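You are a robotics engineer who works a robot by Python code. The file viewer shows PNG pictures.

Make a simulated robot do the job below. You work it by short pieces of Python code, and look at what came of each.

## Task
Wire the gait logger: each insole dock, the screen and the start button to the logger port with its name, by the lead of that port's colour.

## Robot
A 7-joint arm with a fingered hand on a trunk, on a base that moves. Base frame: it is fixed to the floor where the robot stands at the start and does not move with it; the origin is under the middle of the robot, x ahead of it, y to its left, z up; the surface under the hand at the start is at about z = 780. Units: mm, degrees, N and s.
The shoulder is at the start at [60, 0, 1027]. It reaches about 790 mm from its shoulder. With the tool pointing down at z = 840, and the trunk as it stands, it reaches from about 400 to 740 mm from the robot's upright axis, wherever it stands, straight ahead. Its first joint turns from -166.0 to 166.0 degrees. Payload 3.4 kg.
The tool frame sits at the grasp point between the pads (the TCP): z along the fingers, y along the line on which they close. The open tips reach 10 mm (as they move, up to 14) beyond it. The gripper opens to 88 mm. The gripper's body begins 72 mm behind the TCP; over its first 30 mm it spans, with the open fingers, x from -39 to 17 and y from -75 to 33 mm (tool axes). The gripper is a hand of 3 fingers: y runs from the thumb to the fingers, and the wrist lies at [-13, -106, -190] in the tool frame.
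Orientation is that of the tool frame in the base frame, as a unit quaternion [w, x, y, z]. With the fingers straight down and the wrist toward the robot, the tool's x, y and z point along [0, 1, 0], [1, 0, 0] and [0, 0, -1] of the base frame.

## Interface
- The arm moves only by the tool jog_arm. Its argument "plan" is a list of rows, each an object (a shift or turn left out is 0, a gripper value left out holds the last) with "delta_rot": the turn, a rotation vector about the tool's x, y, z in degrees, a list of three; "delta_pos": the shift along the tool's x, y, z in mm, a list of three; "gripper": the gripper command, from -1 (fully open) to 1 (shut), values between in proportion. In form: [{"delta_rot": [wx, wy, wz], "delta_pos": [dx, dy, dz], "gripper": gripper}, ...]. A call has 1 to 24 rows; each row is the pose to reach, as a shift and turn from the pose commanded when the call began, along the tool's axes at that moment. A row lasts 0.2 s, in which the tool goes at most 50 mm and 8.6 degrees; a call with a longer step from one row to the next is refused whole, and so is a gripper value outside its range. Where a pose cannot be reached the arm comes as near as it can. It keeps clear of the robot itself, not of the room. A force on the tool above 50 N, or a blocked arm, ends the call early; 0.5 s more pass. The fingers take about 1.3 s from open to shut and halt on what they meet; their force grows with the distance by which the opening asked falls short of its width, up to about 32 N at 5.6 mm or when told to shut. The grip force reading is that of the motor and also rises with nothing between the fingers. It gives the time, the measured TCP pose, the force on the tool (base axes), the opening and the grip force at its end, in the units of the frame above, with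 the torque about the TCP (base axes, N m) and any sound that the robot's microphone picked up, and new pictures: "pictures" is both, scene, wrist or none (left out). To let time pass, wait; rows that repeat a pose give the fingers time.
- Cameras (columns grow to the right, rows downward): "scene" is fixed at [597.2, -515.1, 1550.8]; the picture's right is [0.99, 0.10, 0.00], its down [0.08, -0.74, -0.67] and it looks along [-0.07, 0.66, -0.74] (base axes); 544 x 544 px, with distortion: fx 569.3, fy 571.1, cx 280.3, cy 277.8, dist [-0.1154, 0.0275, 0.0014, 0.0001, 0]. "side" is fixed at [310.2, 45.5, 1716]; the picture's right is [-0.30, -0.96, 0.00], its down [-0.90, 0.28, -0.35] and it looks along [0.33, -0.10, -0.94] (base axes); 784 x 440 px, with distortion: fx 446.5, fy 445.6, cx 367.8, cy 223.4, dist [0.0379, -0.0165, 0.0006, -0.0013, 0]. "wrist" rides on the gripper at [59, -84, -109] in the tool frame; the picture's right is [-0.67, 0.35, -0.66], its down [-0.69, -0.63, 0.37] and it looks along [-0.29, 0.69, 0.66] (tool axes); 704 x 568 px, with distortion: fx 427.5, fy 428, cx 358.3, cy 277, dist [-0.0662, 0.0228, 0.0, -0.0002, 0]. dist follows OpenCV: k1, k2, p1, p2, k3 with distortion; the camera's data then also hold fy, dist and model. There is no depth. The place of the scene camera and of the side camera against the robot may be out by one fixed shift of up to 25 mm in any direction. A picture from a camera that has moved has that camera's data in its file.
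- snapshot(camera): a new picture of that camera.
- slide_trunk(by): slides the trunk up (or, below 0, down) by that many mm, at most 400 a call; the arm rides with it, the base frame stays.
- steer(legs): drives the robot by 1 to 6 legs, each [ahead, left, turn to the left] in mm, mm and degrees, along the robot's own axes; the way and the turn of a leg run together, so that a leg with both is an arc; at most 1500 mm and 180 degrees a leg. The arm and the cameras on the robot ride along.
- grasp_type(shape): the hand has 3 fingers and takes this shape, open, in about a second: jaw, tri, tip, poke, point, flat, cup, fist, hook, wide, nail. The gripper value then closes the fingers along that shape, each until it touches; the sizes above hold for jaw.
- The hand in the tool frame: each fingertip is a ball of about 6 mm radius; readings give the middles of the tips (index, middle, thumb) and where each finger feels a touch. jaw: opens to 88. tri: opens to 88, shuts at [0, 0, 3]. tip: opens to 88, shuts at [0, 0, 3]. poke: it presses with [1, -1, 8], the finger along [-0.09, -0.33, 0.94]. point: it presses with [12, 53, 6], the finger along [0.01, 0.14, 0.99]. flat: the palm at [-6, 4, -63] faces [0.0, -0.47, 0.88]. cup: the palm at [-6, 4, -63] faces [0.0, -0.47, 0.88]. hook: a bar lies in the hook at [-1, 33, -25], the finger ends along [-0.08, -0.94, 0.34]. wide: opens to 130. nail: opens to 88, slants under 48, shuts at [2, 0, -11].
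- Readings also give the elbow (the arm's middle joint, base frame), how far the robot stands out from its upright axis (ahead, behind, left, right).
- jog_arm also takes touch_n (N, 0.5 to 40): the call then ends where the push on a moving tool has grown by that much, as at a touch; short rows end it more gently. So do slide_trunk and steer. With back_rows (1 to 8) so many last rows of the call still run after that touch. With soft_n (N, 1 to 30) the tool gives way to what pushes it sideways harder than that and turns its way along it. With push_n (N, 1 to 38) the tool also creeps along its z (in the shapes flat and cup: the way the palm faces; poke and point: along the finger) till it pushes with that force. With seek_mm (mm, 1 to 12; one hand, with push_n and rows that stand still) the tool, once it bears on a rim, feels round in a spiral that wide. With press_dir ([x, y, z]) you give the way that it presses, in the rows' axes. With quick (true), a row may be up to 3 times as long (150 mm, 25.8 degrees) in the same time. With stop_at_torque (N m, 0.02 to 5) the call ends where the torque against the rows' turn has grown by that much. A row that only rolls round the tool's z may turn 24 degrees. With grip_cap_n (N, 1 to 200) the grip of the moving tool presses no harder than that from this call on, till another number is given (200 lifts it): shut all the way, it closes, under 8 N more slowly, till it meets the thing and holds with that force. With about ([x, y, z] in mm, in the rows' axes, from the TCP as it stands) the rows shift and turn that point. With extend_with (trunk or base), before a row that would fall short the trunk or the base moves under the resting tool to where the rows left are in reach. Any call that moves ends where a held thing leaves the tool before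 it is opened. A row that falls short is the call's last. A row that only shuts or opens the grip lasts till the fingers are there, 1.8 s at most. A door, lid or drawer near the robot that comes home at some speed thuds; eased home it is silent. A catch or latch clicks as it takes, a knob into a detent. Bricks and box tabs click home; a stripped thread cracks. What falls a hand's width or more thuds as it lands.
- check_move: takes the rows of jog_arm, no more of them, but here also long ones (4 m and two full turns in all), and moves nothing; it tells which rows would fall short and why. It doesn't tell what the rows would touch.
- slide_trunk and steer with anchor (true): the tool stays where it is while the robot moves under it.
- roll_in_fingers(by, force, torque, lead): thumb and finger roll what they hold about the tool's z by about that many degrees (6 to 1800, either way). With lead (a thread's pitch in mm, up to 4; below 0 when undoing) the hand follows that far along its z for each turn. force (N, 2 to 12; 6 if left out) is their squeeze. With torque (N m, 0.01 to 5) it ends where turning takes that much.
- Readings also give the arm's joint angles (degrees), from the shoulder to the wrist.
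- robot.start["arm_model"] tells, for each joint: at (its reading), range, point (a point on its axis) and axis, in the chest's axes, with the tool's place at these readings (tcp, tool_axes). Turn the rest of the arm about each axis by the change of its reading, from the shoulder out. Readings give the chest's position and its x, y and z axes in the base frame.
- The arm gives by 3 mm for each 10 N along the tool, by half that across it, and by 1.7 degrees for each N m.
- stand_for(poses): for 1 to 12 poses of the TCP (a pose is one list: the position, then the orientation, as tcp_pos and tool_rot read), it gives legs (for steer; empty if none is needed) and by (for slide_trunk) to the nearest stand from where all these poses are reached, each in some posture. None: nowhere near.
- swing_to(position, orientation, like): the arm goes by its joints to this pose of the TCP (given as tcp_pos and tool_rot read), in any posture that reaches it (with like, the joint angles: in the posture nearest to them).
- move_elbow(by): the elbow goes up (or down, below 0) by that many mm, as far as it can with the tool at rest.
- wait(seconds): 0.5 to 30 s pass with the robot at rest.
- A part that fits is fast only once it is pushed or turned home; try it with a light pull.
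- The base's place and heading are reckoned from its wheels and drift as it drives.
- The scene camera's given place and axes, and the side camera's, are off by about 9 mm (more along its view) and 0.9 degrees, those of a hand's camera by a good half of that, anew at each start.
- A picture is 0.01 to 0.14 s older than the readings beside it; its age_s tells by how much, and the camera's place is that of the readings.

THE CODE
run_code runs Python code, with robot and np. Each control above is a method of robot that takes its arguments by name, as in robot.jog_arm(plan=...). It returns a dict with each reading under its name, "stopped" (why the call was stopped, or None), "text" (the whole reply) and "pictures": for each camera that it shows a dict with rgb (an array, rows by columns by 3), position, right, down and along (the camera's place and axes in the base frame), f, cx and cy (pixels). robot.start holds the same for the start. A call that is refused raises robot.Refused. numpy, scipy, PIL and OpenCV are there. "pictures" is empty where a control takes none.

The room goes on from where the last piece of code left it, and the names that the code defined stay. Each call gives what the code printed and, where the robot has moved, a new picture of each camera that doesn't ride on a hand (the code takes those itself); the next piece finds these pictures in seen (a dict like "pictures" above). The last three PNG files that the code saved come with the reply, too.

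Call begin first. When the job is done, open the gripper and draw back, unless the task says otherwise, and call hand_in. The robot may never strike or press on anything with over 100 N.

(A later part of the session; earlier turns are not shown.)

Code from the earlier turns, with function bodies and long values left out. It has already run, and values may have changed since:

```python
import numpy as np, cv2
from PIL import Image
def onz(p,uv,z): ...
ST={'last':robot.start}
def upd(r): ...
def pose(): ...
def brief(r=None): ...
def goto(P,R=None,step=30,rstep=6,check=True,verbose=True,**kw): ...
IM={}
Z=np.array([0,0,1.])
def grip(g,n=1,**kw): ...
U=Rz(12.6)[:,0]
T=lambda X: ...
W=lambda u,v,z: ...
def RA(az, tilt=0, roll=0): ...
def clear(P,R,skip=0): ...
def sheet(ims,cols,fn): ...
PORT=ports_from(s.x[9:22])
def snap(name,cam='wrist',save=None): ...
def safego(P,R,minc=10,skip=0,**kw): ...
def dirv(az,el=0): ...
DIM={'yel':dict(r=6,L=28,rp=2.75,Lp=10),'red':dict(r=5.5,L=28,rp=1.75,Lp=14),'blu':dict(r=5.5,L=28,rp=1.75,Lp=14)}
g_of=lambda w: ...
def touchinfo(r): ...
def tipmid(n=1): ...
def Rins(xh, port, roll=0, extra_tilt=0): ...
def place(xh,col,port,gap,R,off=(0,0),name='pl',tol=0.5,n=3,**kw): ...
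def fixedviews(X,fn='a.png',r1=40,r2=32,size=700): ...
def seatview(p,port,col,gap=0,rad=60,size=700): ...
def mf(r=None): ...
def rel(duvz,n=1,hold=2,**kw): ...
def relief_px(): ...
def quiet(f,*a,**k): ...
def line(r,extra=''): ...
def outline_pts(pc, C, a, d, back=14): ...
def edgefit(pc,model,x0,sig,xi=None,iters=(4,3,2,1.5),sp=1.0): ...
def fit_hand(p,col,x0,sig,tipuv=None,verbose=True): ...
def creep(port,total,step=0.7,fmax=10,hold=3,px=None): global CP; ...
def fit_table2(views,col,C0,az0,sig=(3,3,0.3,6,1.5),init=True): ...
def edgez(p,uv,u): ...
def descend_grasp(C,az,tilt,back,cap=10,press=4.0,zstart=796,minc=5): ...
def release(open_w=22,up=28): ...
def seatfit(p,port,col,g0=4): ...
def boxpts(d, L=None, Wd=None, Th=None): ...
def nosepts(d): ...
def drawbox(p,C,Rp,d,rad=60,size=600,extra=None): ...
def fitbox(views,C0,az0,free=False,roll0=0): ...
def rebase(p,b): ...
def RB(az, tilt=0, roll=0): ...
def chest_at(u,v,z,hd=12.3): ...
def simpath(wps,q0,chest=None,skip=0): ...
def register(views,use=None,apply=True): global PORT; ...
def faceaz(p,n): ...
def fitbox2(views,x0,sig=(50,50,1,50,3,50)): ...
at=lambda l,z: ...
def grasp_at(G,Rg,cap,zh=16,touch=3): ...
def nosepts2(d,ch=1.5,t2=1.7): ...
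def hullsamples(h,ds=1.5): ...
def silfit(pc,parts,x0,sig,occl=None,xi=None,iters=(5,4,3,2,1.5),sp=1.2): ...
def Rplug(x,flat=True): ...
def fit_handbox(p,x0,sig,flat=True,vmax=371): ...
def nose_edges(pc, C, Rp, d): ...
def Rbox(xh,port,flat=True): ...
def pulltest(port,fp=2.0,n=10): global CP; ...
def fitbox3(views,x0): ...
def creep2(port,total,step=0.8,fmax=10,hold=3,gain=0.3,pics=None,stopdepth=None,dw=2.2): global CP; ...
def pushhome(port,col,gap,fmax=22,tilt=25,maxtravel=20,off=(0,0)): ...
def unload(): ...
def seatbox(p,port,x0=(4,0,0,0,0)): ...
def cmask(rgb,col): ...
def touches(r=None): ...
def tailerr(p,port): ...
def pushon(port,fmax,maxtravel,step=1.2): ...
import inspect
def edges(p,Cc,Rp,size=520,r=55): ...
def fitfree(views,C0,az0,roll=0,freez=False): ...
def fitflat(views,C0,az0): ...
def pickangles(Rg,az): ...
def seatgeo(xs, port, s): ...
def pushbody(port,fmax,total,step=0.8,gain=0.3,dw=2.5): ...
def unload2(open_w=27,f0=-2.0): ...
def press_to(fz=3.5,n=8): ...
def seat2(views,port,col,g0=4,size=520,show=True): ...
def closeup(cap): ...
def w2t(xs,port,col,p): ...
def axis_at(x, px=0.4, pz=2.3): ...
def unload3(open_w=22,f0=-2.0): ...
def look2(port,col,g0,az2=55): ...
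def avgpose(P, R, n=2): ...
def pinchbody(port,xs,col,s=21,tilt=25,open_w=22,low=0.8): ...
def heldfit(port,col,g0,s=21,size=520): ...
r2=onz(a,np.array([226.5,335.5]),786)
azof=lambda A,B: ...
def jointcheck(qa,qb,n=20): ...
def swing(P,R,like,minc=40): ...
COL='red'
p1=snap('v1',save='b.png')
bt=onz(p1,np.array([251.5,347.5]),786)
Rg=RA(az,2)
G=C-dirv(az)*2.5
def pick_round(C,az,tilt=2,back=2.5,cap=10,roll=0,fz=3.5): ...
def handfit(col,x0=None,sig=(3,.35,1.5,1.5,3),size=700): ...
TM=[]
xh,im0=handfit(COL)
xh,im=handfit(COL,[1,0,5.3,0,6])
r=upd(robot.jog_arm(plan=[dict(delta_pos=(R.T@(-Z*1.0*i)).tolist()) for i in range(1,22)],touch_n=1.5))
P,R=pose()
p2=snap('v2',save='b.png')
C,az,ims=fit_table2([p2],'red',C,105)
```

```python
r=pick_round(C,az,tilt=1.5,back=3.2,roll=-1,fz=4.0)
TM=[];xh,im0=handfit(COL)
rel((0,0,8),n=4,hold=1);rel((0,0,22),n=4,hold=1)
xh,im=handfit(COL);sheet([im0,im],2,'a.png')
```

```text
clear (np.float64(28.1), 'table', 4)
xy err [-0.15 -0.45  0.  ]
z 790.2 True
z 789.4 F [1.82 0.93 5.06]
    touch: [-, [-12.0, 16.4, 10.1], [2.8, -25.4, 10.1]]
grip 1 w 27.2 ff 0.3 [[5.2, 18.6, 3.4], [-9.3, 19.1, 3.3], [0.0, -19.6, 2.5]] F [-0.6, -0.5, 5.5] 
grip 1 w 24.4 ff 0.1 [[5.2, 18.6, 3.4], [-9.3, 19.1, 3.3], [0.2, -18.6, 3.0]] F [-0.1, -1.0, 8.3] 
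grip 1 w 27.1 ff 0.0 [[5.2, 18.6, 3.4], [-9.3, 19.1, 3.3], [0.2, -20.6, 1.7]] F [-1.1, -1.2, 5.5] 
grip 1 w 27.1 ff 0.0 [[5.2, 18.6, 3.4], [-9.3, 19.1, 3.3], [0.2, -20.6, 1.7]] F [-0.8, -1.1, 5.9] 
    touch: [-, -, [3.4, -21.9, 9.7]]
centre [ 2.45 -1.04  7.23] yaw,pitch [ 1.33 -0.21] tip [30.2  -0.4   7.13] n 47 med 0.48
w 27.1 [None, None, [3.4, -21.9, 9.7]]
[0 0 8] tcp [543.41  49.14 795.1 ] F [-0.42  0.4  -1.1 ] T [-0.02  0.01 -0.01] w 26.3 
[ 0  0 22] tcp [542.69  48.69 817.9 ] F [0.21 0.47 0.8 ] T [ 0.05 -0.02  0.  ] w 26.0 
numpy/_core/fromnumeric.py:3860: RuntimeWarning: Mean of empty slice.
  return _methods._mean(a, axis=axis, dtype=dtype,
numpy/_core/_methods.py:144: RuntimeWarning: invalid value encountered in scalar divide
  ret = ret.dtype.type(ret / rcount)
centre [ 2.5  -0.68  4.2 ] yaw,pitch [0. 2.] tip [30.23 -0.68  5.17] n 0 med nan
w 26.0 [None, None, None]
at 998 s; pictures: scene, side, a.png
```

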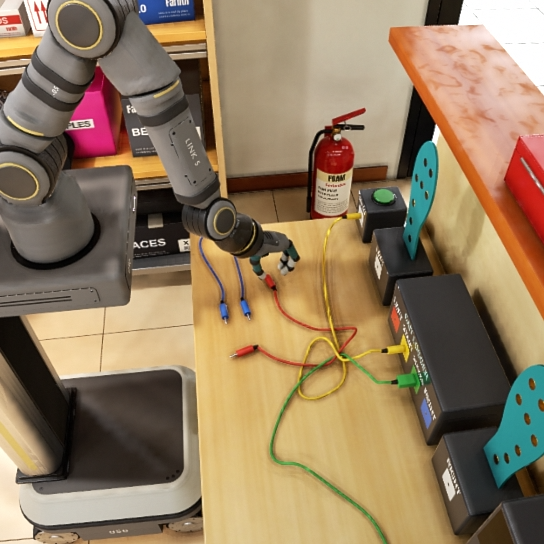

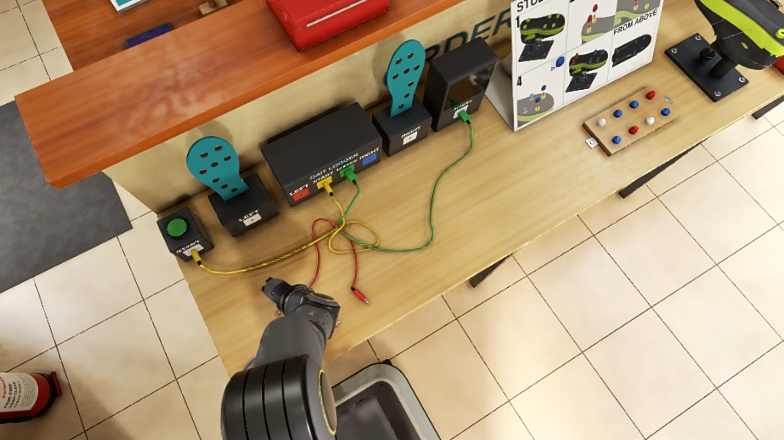

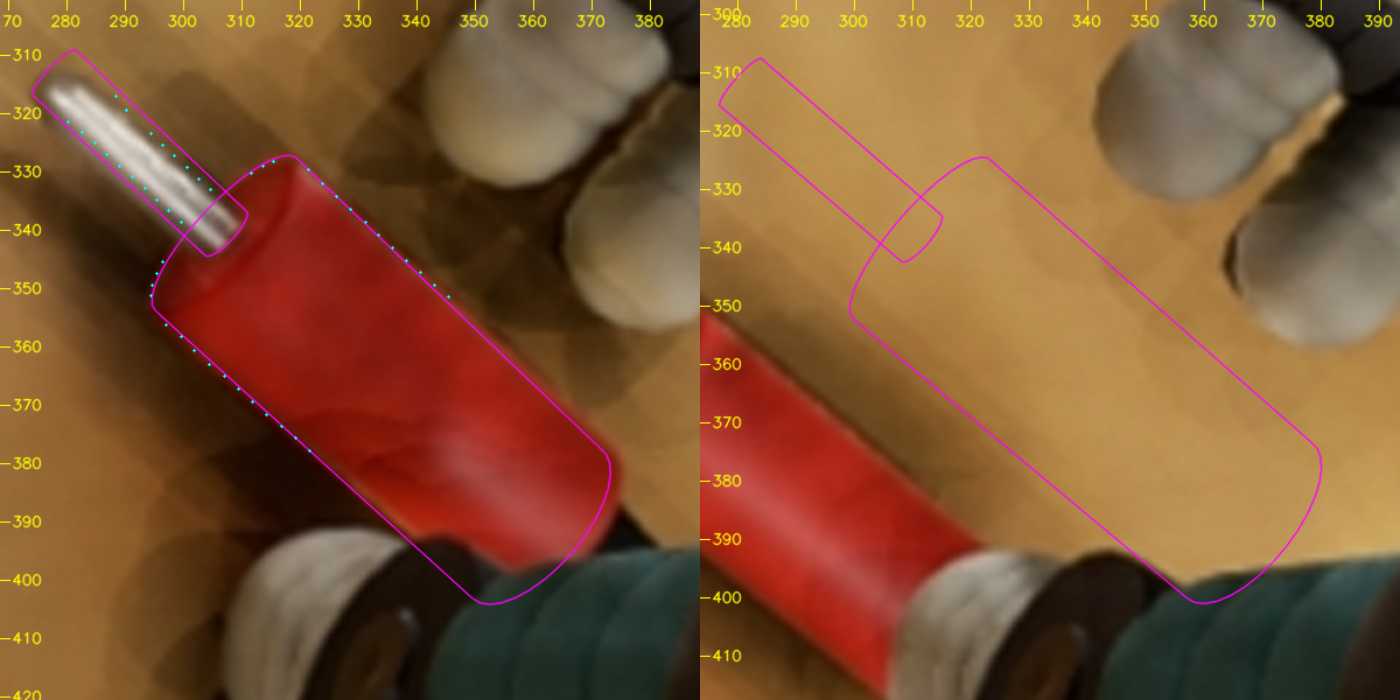

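```python
grip(g_of(34),n=2);grip(g_of(26),n=2)
goto(np.r_[C[:2],822]-dirv(az)*20,RA(az,2),verbose=False,step=8);p2=snap('v2')
C,az,ims=fit_table2([p2],'red',C,az)
def closeup(cap,n=3):
    r=grip(1,grip_cap_n=cap)
    for i in range(n):
        if r['finger_force']>0.7*cap and sum(t is not None for t in touches(r))>=2:break
        if mf(r)[2]>3: quiet(rel,(0,0,0.6),n=1,hold=1)
        r=grip(1,n=3)
    touchinfo(r);return r
r=pick_round(C,az,tilt=1.5,back=3.2,roll=0,fz=2.6)
TM=[];xh,im0=handfit(COL)
if r['finger_force']>7:
    rel((0,0,8),n=4,hold=1);rel((0,0,22),n=4,hold=1)
    xh,im=handfit(COL);sheet([im0,im],2,'a.png')
```

```text
grip 0.23 w 33.4 ff 0.1 [[5.5, 22.8, 2.9], [-8.4, 22.8, 2.6], [-0.5, -24.3, 3.1]] F [0.4, 0.0, 0.0] 
grip 0.41 w 24.8 ff 0.2 [[5.0, 17.5, 3.6], [-9.0, 19.2, 2.3], [-0.1, -17.5, 1.3]] F [0.8, -0.2, 0.3] 
   [538.44  50.02 786.07] [108.38  -0.38] n 69 med 0.40
clear (np.float64(27.6), 'table', 4)
xy err [-0.35 -0.97  0.  ]
z 790.9 True
z 790.9 F [0.14 0.38 3.27]
    touch: [[8.0, 20.0, 11.0], -, [2.3, -22.8, 10.1]]
grip 1 w 8.4 ff 0.0 [[5.3, 8.6, 4.1], [-8.9, 10.5, 2.8], [0.3, -14.1, 3.0]] F [-2.9, -1.6, 5.8] 
grip 1 w 3.0 ff 9.8 [[3.8, 7.6, 4.1], [-8.6, 7.7, 2.0], [-0.2, -11.1, 3.1]] F [-1.3, 0.2, 3.7] 
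    touch: [[4.0, 4.1, 4.9], [-8.7, 3.8, 4.4], [-0.2, -8.1, 4.1]]
centre [ 2.55 -1.67  4.94] yaw,pitch [1.53 0.99] tip [30.29 -0.93  5.42] n 45 med 0.35
w 3.0 [[4.0, 4.1, 4.9], [-8.7, 3.8, 4.4], [-0.2, -8.1, 4.1]]
[0 0 8] tcp [538.31  47.41 797.9 ] F [ 0.25 -0.26  0.6 ] T [ 0.04 -0.01  0.02] w 3.0 
    touch: [[4.3, 3.7, 4.9], [-8.8, 4.0, 3.8], [0.3, -7.0, 4.4]]
[ 0  0 22] tcp [537.83  48.95 819.5 ] F [ 0.57 -0.64  0.4 ] T [ 0.    0.05 -0.04] w 3.0 
    touch: [[5.8, 4.6, 3.4], [-10.6, 3.9, 4.7], [-0.2, -8.7, 3.8]]
centre [ 2.09 -1.56  5.49] yaw,pitch [0.01 4.65] tip [29.75 -1.56  7.74] n 48 med 0.40
w 3.0 [[5.8, 4.6, 3.4], [-10.6, 3.9, 4.7], [-0.2, -8.7, 3.8]]
at 1017 s; pictures: scene, side, a.png
```

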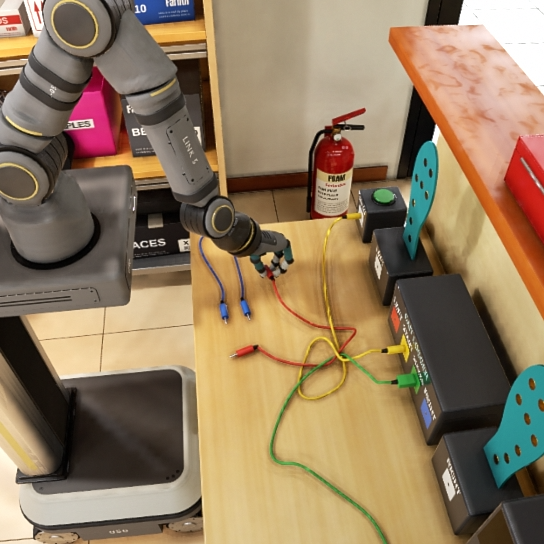

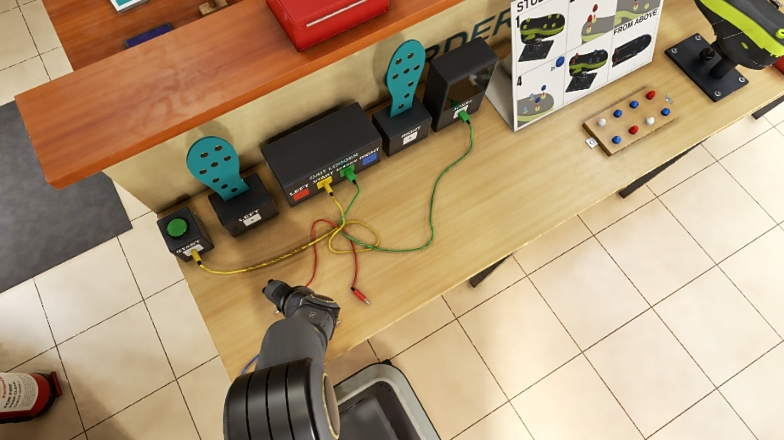

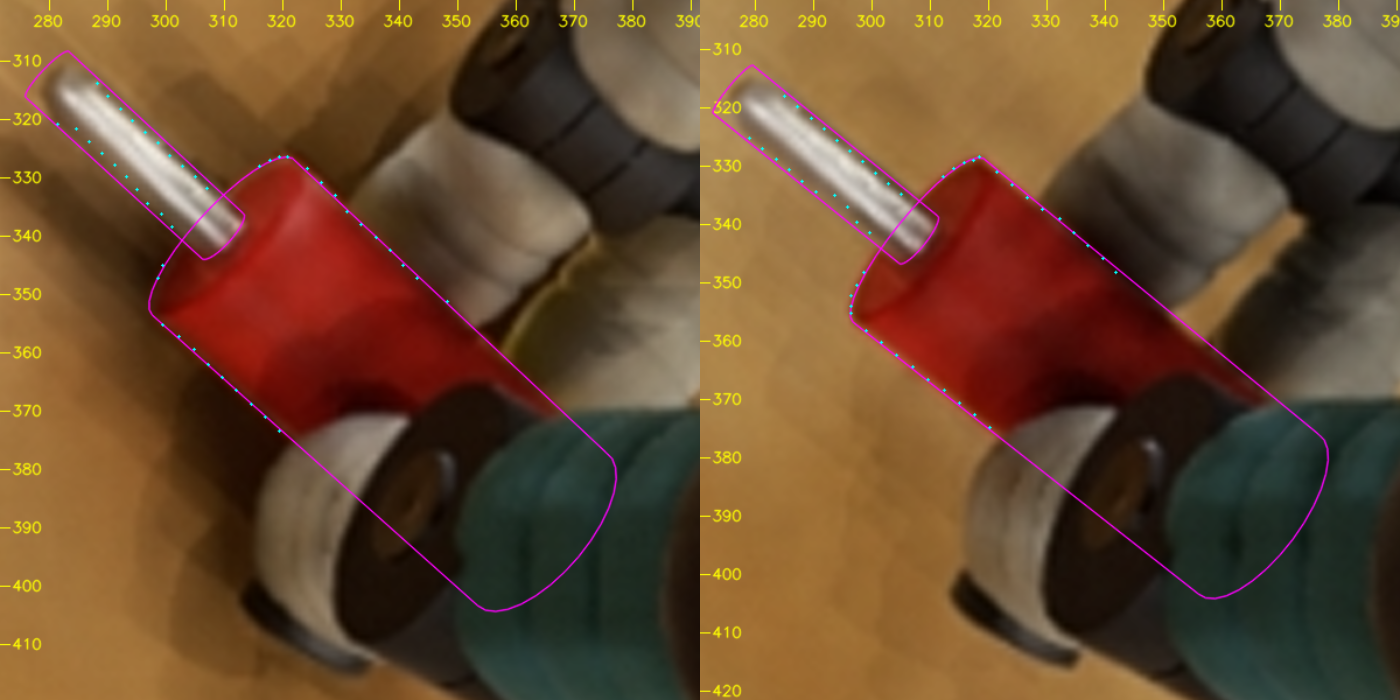

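```python
port='LEFT'
grip(1,grip_cap_n=7)
for P,R in [(W(555,55,848),RA(90,4)),(W(605,45,850),RA(45,4)),(W(635,32,842),RA(10,4))]:
    r=safego(P,R,verbose=False,step=14,rstep=6);print(T(np.array(r['tcp_pos'])),mf(r),r['gripper_width'],r['joint angles'])
    if touches(r)[2] is None: raise RuntimeError('lost')
R=Rins(xh,port)
p=place(xh,COL,port,40,R,n=1,step=10,rstep=4);brief()
xs=[];ims=[]
for i in range(3):
    x,im=handfit(COL,xh,(3,.2,1.5,1.0,3),550);xs.append(x);ims.append(im)
    if i<2: quiet(rel,(5,0,0),n=2,hold=1)
sheet(ims,3,'a.png');Image.fromarray(IM['h']['rgb']).save('b.png')
```

```text
grip 1 w 4.5 ff 7.1 [[5.7, 7.4, 2.9], [-8.9, 8.2, 2.4], [-0.8, -10.9, 3.5]] F [0.5, -0.2, -0.6] 
[555.04  53.51 848.2 ] [-0.26 -0.25  0.5 ] 4.7 [0.7, 20.3, -10.2, 138.0, -41.5, -19.2, 35.9]
[605.06  43.97 850.3 ] [1.28 0.23 0.3 ] 4.7 [-52.9, 41.4, -52.4, 124.1, 25.6, 4.5, 36.3]
[635.11  30.8  842.8 ] [-0.75  0.78  0.  ] 4.7 [-57.4, 68.1, -65.5, 102.2, 34.4, 39.0, 70.0]
  tip off (u,v,z) [-0.51 -0.16 -0.31] rot off 0.2
t 1024.1 tcp [639.3, 168.8, 831.1] F [0.3, -1.3, 0.0] T [0.01, -0.01, 0.02] w 4.7 ff 7.4 q [-51.5, 75.4, -66.1, 89.8, 35.0, 48.7, 80.6]  
centre [ 2.62 -1.9   5.49] yaw,pitch [0.64 2.29] tip [30.35 -1.59  6.6 ] n 50 med 0.26
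w 4.7 [[5.3, 4.1, 3.4], [-8.9, 3.7, 4.2], [0.5, -8.6, 3.8]]
centre [ 2.67 -2.    5.34] yaw,pitch [0.65 2.32] tip [30.4  -1.69  6.46] n 50 med 0.31
w 4.7 [[4.1, 3.3, 3.4], [-8.6, 4.2, 4.5], [1.5, -7.9, 4.4]]
centre [ 2.19 -2.1   5.64] yaw,pitch [0.26 4.53] tip [29.86 -1.97  7.83] n 51 med 0.28
w 4.3 [[5.0, 3.1, 3.8], [-8.8, 4.4, 3.8], [-0.1, -8.0, 4.3]]
at 1026 s; pictures: scene, side, a.png, b.png
```

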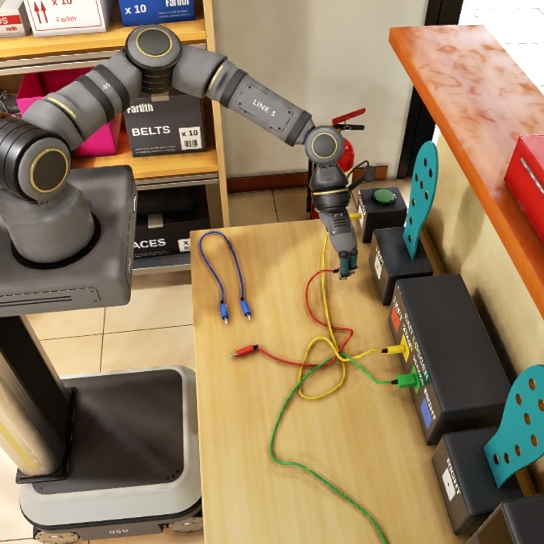

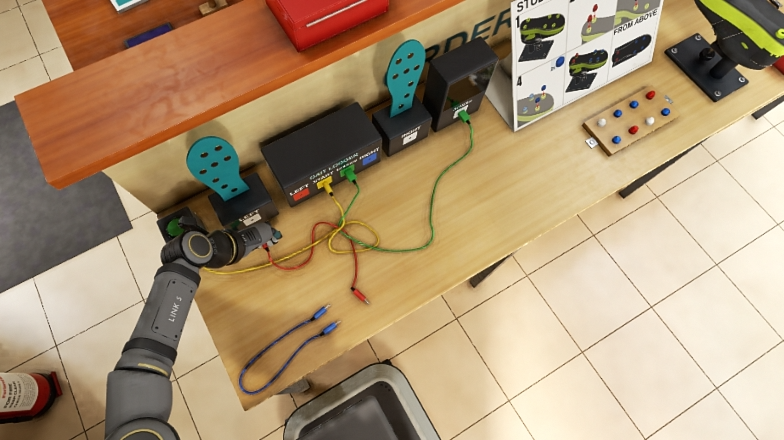

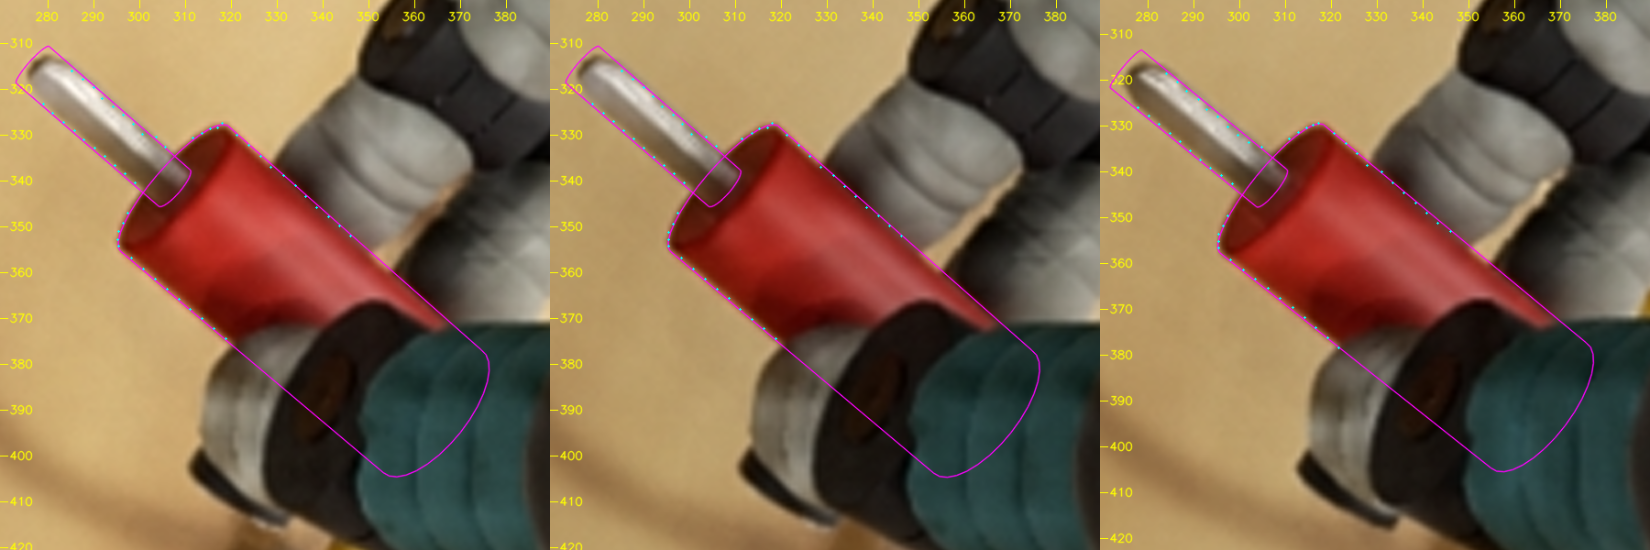

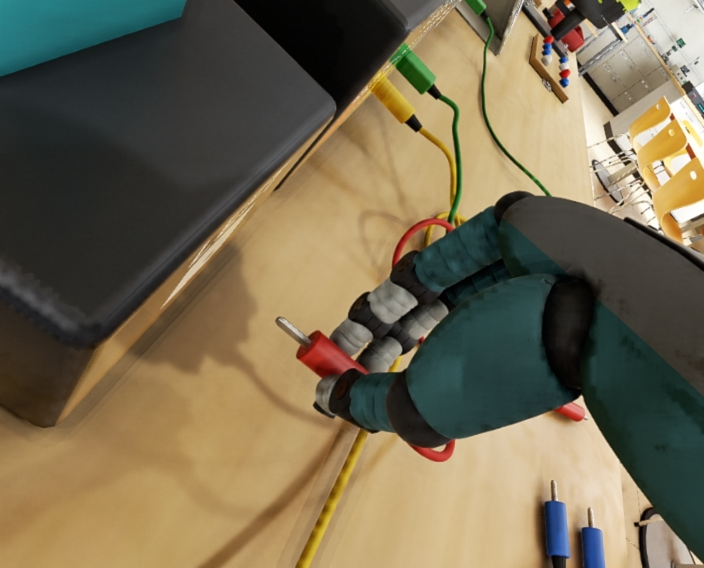

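```python
xh=np.mean(xs,0);grip(1,grip_cap_n=9)
R=Rins(xh,port)
p=place(xh,COL,port,18,R,n=1,step=8,rstep=4)
x,im=handfit(COL,xh,(3,.2,1.5,0.8,3),600);Image.fromarray(im).save('b.png')
if abs(x[2]-5.5)<1.3:
    xh=x;R=Rins(xh,port)
    p=place(xh,COL,port,2.5,R,n=4,tol=0.5,step=4)
    r=creep2(port,12,step=0.8,fmax=6)
    fixedviews(PORT[port]-U*15,r1=28,r2=24)
```

```text
grip 1 w 3.9 ff 9.2 [[6.3, 7.7, 3.9], [-8.9, 8.2, 2.4], [0.2, -11.5, 3.1]] F [0.5, 0.4, 0.6] 
  tip off (u,v,z) [-1.21  1.11 -0.57] rot off 0.2
centre [ 2.14 -2.22  6.15] yaw,pitch [0.66 2.78] tip [29.86 -1.9   7.49] n 52 med 0.27
w 3.4 [[3.6, 2.7, 4.2], [-8.7, 2.9, 4.2], [-0.2, -9.1, 5.5]]
  tip off (u,v,z) [-0.19 -0.03  1.  ] rot off 0.2
  tip off (u,v,z) [ 0.59 -0.08 -0.32] rot off 0.2
tip [-1.47  0.32 -0.83] F [-0.03 -0.12 -0.05] w 3.4 [0.   0.   0.01] 
tip [ 0.51  0.49 -0.73] F [-0.12 -0.03 -0.23] w 3.4 [-0.    0.03  0.01] 
tip [ 0.02 -0.33  0.07] F [ 0.15 -0.14 -0.07] w 3.4 [-0.02 -0.04 -0.01] 
tip [ 0.04 -0.23  0.07] F [ 0.02  0.05 -0.09] w 3.4 [ 0.01 -0.    0.03] 
tip [ 2.11 -0.14 -1.15] F [-0.28  0.23 -0.24] w 3.5 [-0.01 -0.04 -0.02] 
tip [2.35 0.94 0.25] F [-1.12  0.08 -0.62] w 3.5 [ 0.04  0.02 -0.01] 
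tip [ 3.65 -0.58 -1.35] F [-1.65  0.32 -0.16] w 3.5 [-0.01  0.05  0.01] 
tip [ 3.81  0.61 -0.45] F [-2.44 -0.13 -0.28] w 3.5 [-0.02  0.01 -0.02] 
tip [ 4.3   0.51 -0.24] F [-2.92 -0.25 -0.49] w 3.6 [ 0.01  0.02 -0.01] 
tip [ 6.01 -0.07  0.96] F [-3.59  0.22 -0.29] w 3.6 [ 0.03  0.04 -0.01] 
tip [ 6.01 -0.07  0.96] F [-3.71 -0.29 -0.19] w 3.6 [ 0.01  0.03 -0.03] 
tip [ 5.5  -0.06  0.26] F [-4.78 -0.69  0.02] w 3.6 [-0.04  0.01 -0.02] 
tip [ 6.97 -0.39  0.36] F [-3.28 -0.4  -0.07] w 2.6 [0.03 0.02 0.02] 
tip [ 8.44 -0.21  0.26] F [-4.05 -0.04  0.04] w 2.6 [0.   0.01 0.02] 
tip [ 9.41 -0.42  1.3 ] F [-5.12 -0.12 -0.2 ] w 2.6 [-0.01  0.03  0.  ]
at 1042 s; pictures: scene, side, b.png, a.png
```

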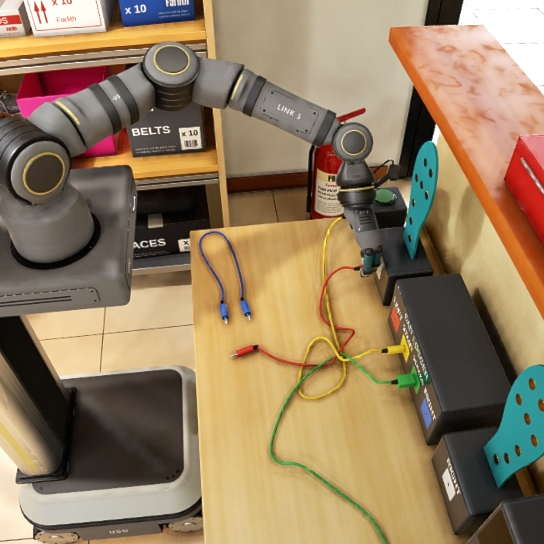

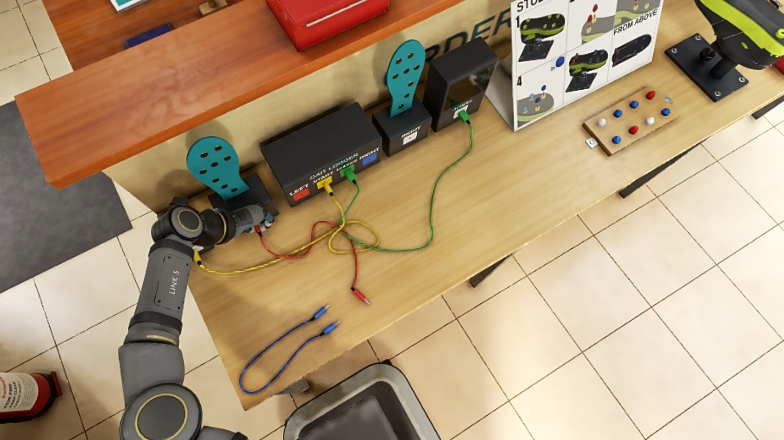

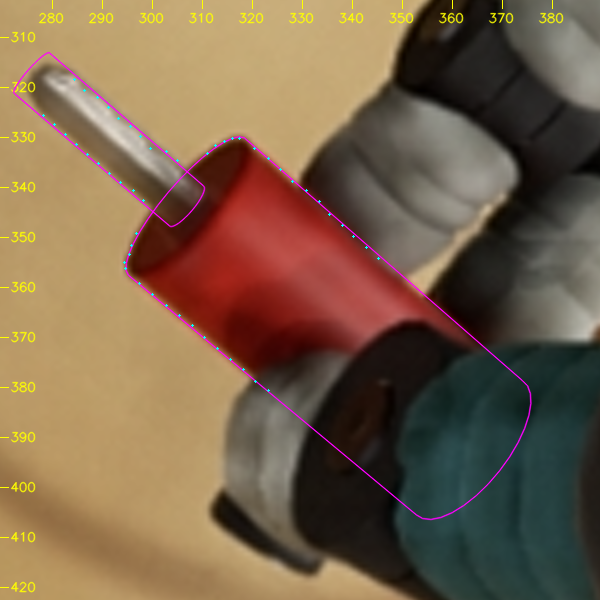

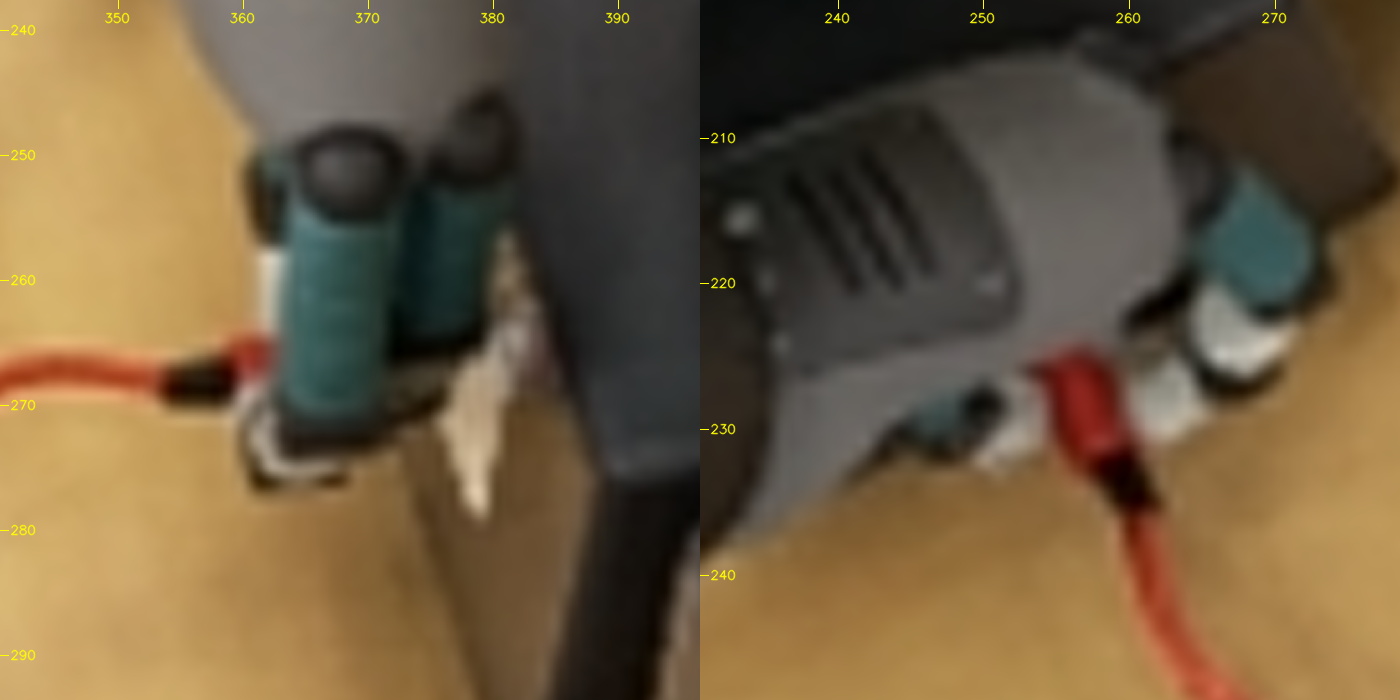

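```python
print(touches(),ST['last']['fingertips'])
ok=pulltest(port,1.8,n=8);print(ok,touches())
p=snap('w',save='b.png')
```

```text
[[5.0, 3.3, 4.0], [-10.2, 4.1, 4.0], [0.6, -8.4, 4.9]] [[5.0, 6.9, 4.0], [-9.3, 8.0, 2.6], [0.2, -11.8, 2.6]]
tip [7.69 0.63 0.66] F [-2.43 -0.69 -0.41] w 2.6  
tip [ 6.97  0.64 -0.29] F [ 0.82  0.04 -0.16] w 2.8  
tip [6.65 0.6  0.01] F [ 2.44  0.21 -0.31] w 3.4  
True [[5.7, 4.0, 5.2], [-10.0, 2.7, 4.1], [0.3, -7.7, 4.6]]
at 1045 s; pictures: scene, side, b.png
```

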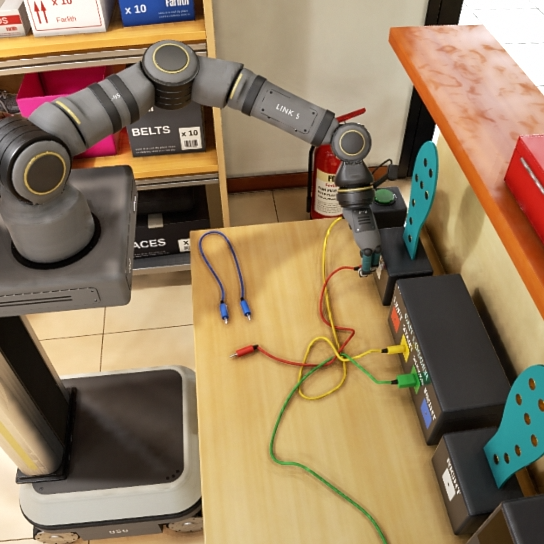

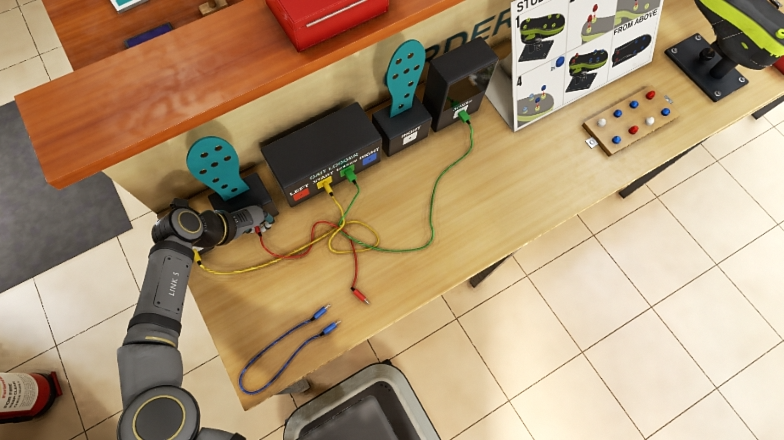

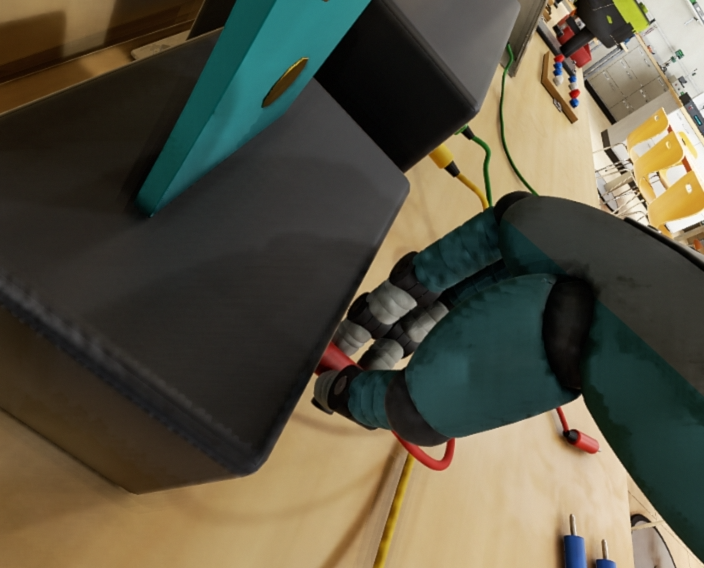

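```python
release(22)
xs=look2(port,COL,6.5,az2=45);brief()
```

```text
grip 0.5 w 22.2 ff 0.0 [[5.1, 16.5, 4.1], [-9.8, 16.9, 3.1], [-0.6, -18.4, 2.9]] F [-0.5, -0.8, -0.5] 
[-4  0 28] tcp [703.63  24.7  858.8 ] F [-0.32  0.38  0.2 ] T [-0.03 -0.04  0.  ] w 22.2 
LEFT gap 5.9 mouth [ 0.09 -0.49] yaw -1.7 pitch -1.4 cost 2.7
t 1051.9 tcp [646.7, 166.5, 853.1] F [0.6, -0.4, 0.1] T [-0.01, 0.03, -0.01] w 22.2 ff 0.1 q [-7.5, 34.0, -16.0, 119.2, 1.6, -15.0, 48.9]
at 1052 s; pictures: scene, side, a.png
```

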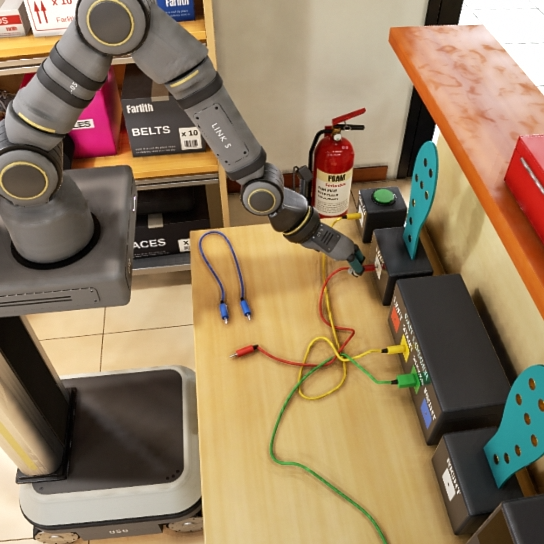

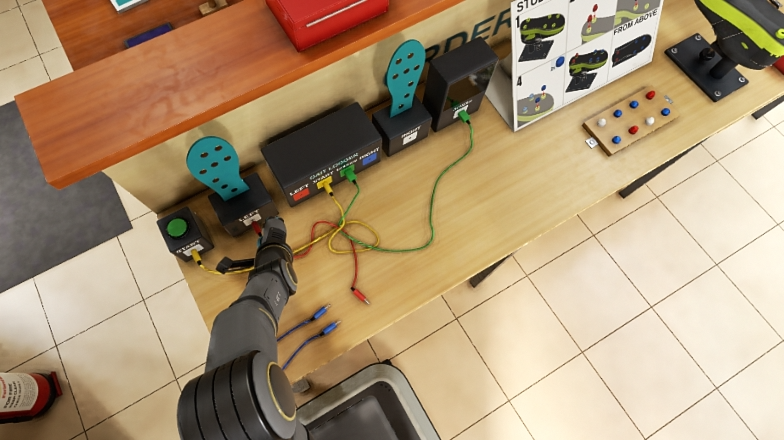

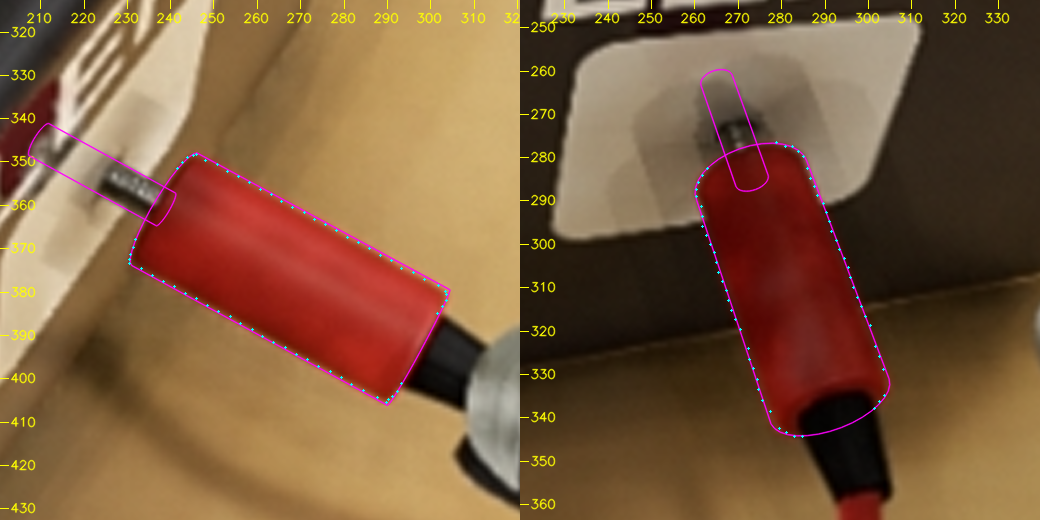

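```python
r=pinchbody(port,xs,COL)
x,dist,im=heldfit(port,COL,xs[0]);Image.fromarray(im).save('a.png');brief()
```

```text
grip 0.5 w 22.4 ff 0.0 [[1.2, 16.1, 2.6], [-8.0, -2.6, -38.9], [-0.2, -16.2, 1.5]] F [-0.5, -0.3, -0.4] 
off [-0.05 -0.36  0.47]
grip 1 w 10.0 ff 5.6 [[-0.3, 11.0, 3.0], [-6.2, -2.6, -45.0], [0.0, -9.7, 2.2]] F [0.0, -0.3, 0.1] 
    touch: [[1.6, 5.2, 2.3], -, [-0.6, -5.2, 2.6]]
[ 0.   -0.87 -0.17] tcp [703.06  26.26 826.7 ] F [0.33 0.27 0.07] T [0.   0.02 0.  ] w 10.0 
    touch: [[0.3, 6.0, 2.6], -, [0.5, -6.2, 3.2]]
[[1.4, 10.0, 3.0], [-6.8, -2.0, -49.0], [0.0, -9.7, 2.2]] [-27.64  -1.28   1.52]
LEFT gap 5.5 [-0.69 -0.21  2.56  2.23] med 0.29
held: gap 5.5 mouth [-0.43 -0.15] yaw 3.5 pitch 2.4 pinch v -1.6 tail [-2.04 -1.26] med 0.37
t 1063.4 tcp [680.4, 179.0, 826.7] F [-0.1, 0.7, 0.4] T [0.0, 0.02, 0.0] w 10.0 ff 5.6 q [-55.2, 78.8, -66.4, 95.3, 45.1, 29.9, 87.2]
at 1063 s; pictures: scene, side, b.png, a.png
```

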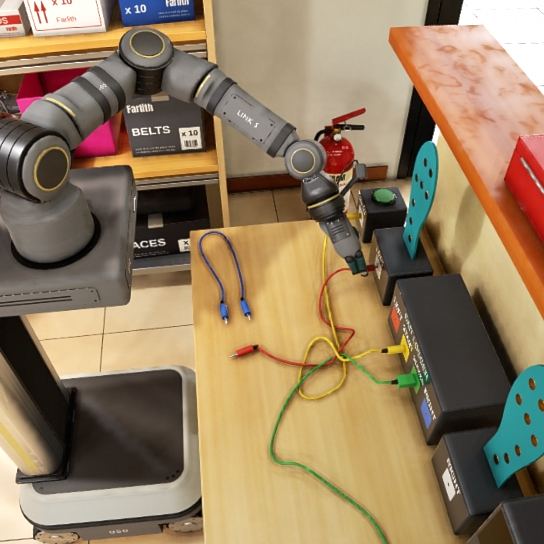

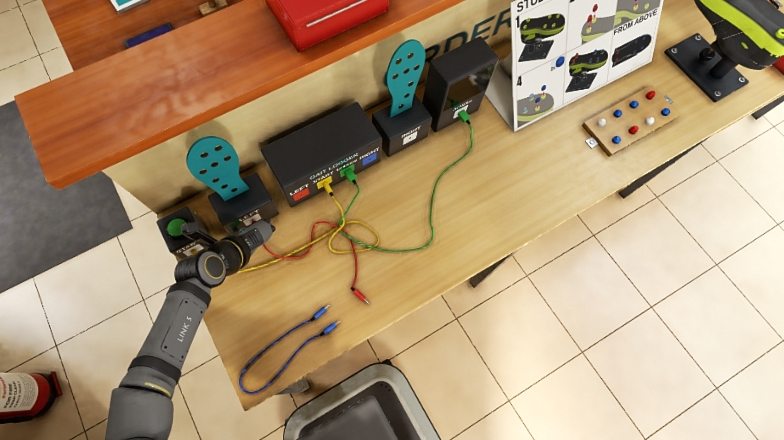

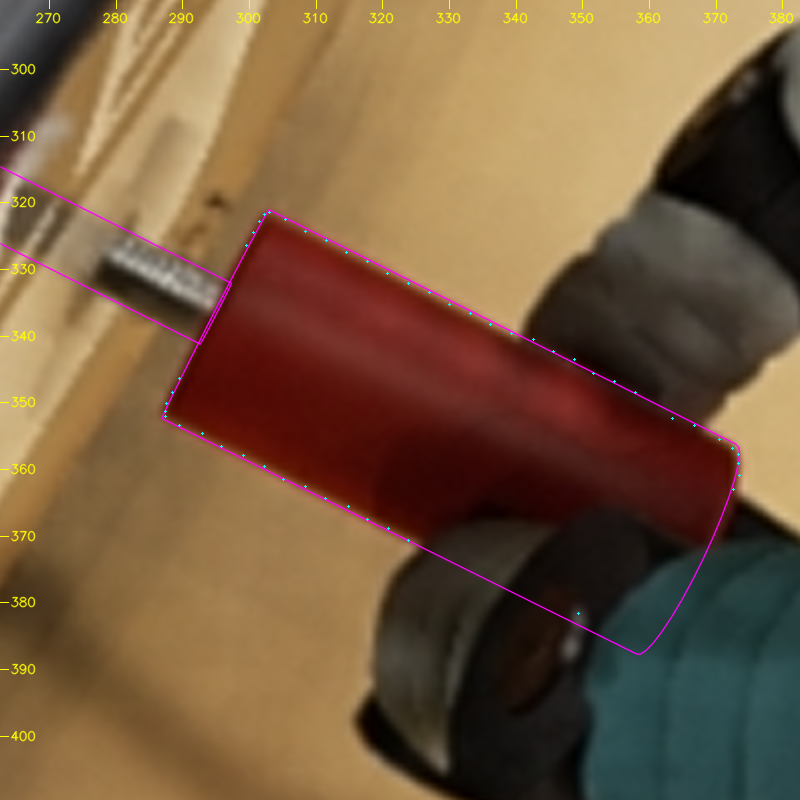

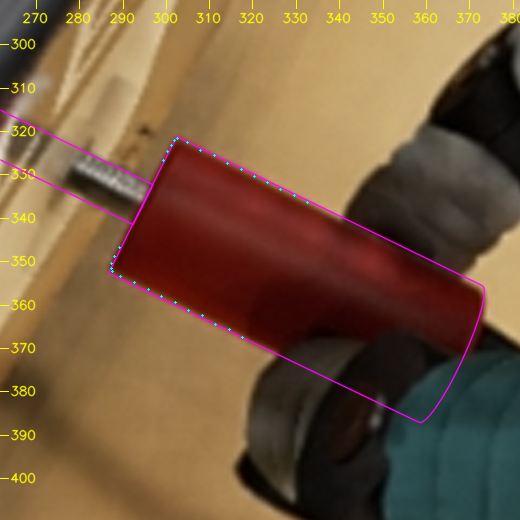

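```python
r=rel((0,0.9,0.5),n=2,hold=2)
r=closeup(17)
pushbody(port,15,16,step=1.0,dw=2.8)
```

```text
[0.  0.9 0.5] tcp [702.5   27.41 828.  ] F [ 0.24 -0.12  0.3 ] T [-0.02 -0.01  0.04] w 10.0 
    touch: [[1.1, 6.2, 3.5], -, [-0.1, -6.1, 1.7]]
grip 1 w 8.0 ff 16.8 [[0.1, 9.7, 2.5], [-6.8, -2.0, -49.0], [-0.3, -8.8, 1.5]] F [0.5, 0.4, 0.5] 
    touch: [[0.4, 6.9, 3.0], -, [0.5, -5.1, 2.1]]
[-28.44  -0.48   2.13] F [-0.54 -0.24 -0.12] 7.6 
[-27.73  -0.74   2.03] F [-3.09 -0.84  0.08] 7.5 
[-26.62  -0.85   1.43] F [-4.41 -1.79 -0.3 ] 7.6 
[-26.74  -0.26   0.93] F [-6.31 -0.92  0.11] 7.5 
[-26.3   -0.4    1.32] F [-7.27 -0.03 -0.27] 7.5 
[-25.95  -0.05   2.34] F [-8.62 -0.68 -0.31] 7.5 
[-25.02  -0.54   2.31] F [-9.48 -0.07 -0.01] 7.5 
[-25.01  -0.44   2.21] F [-10.09  -0.37   0.08] 7.5 
[-24.47  -0.97   3.96] F [-11.83  -0.15  -0.04] 7.5 
[-24.31  -0.9    3.76] F [-12.69   0.58   0.15] 7.2 
[-21.72  -0.86   2.06] F [-12.19   0.63  -0.05] 6.8 
[-20.78  -0.23   2.44] F [-11.     0.83  -0.1 ] 6.9 
[-20.77  -0.23   2.44] F [-11.42   0.78  -0.02] 6.9 
[-20.45  -0.1    2.44] F [-12.82   0.96   0.28] 6.9 
[-19.61  -0.39   1.49] F [-14.79   0.99  -0.01] 6.9 
[-19.45   0.37   2.64] F [-17.03   1.36   0.25] 6.9 
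    touch: [[0.8, 6.8, 3.0], -, [-1.1, -5.1, 2.0]]
at 1079 s; pictures: scene, side, a.png
```

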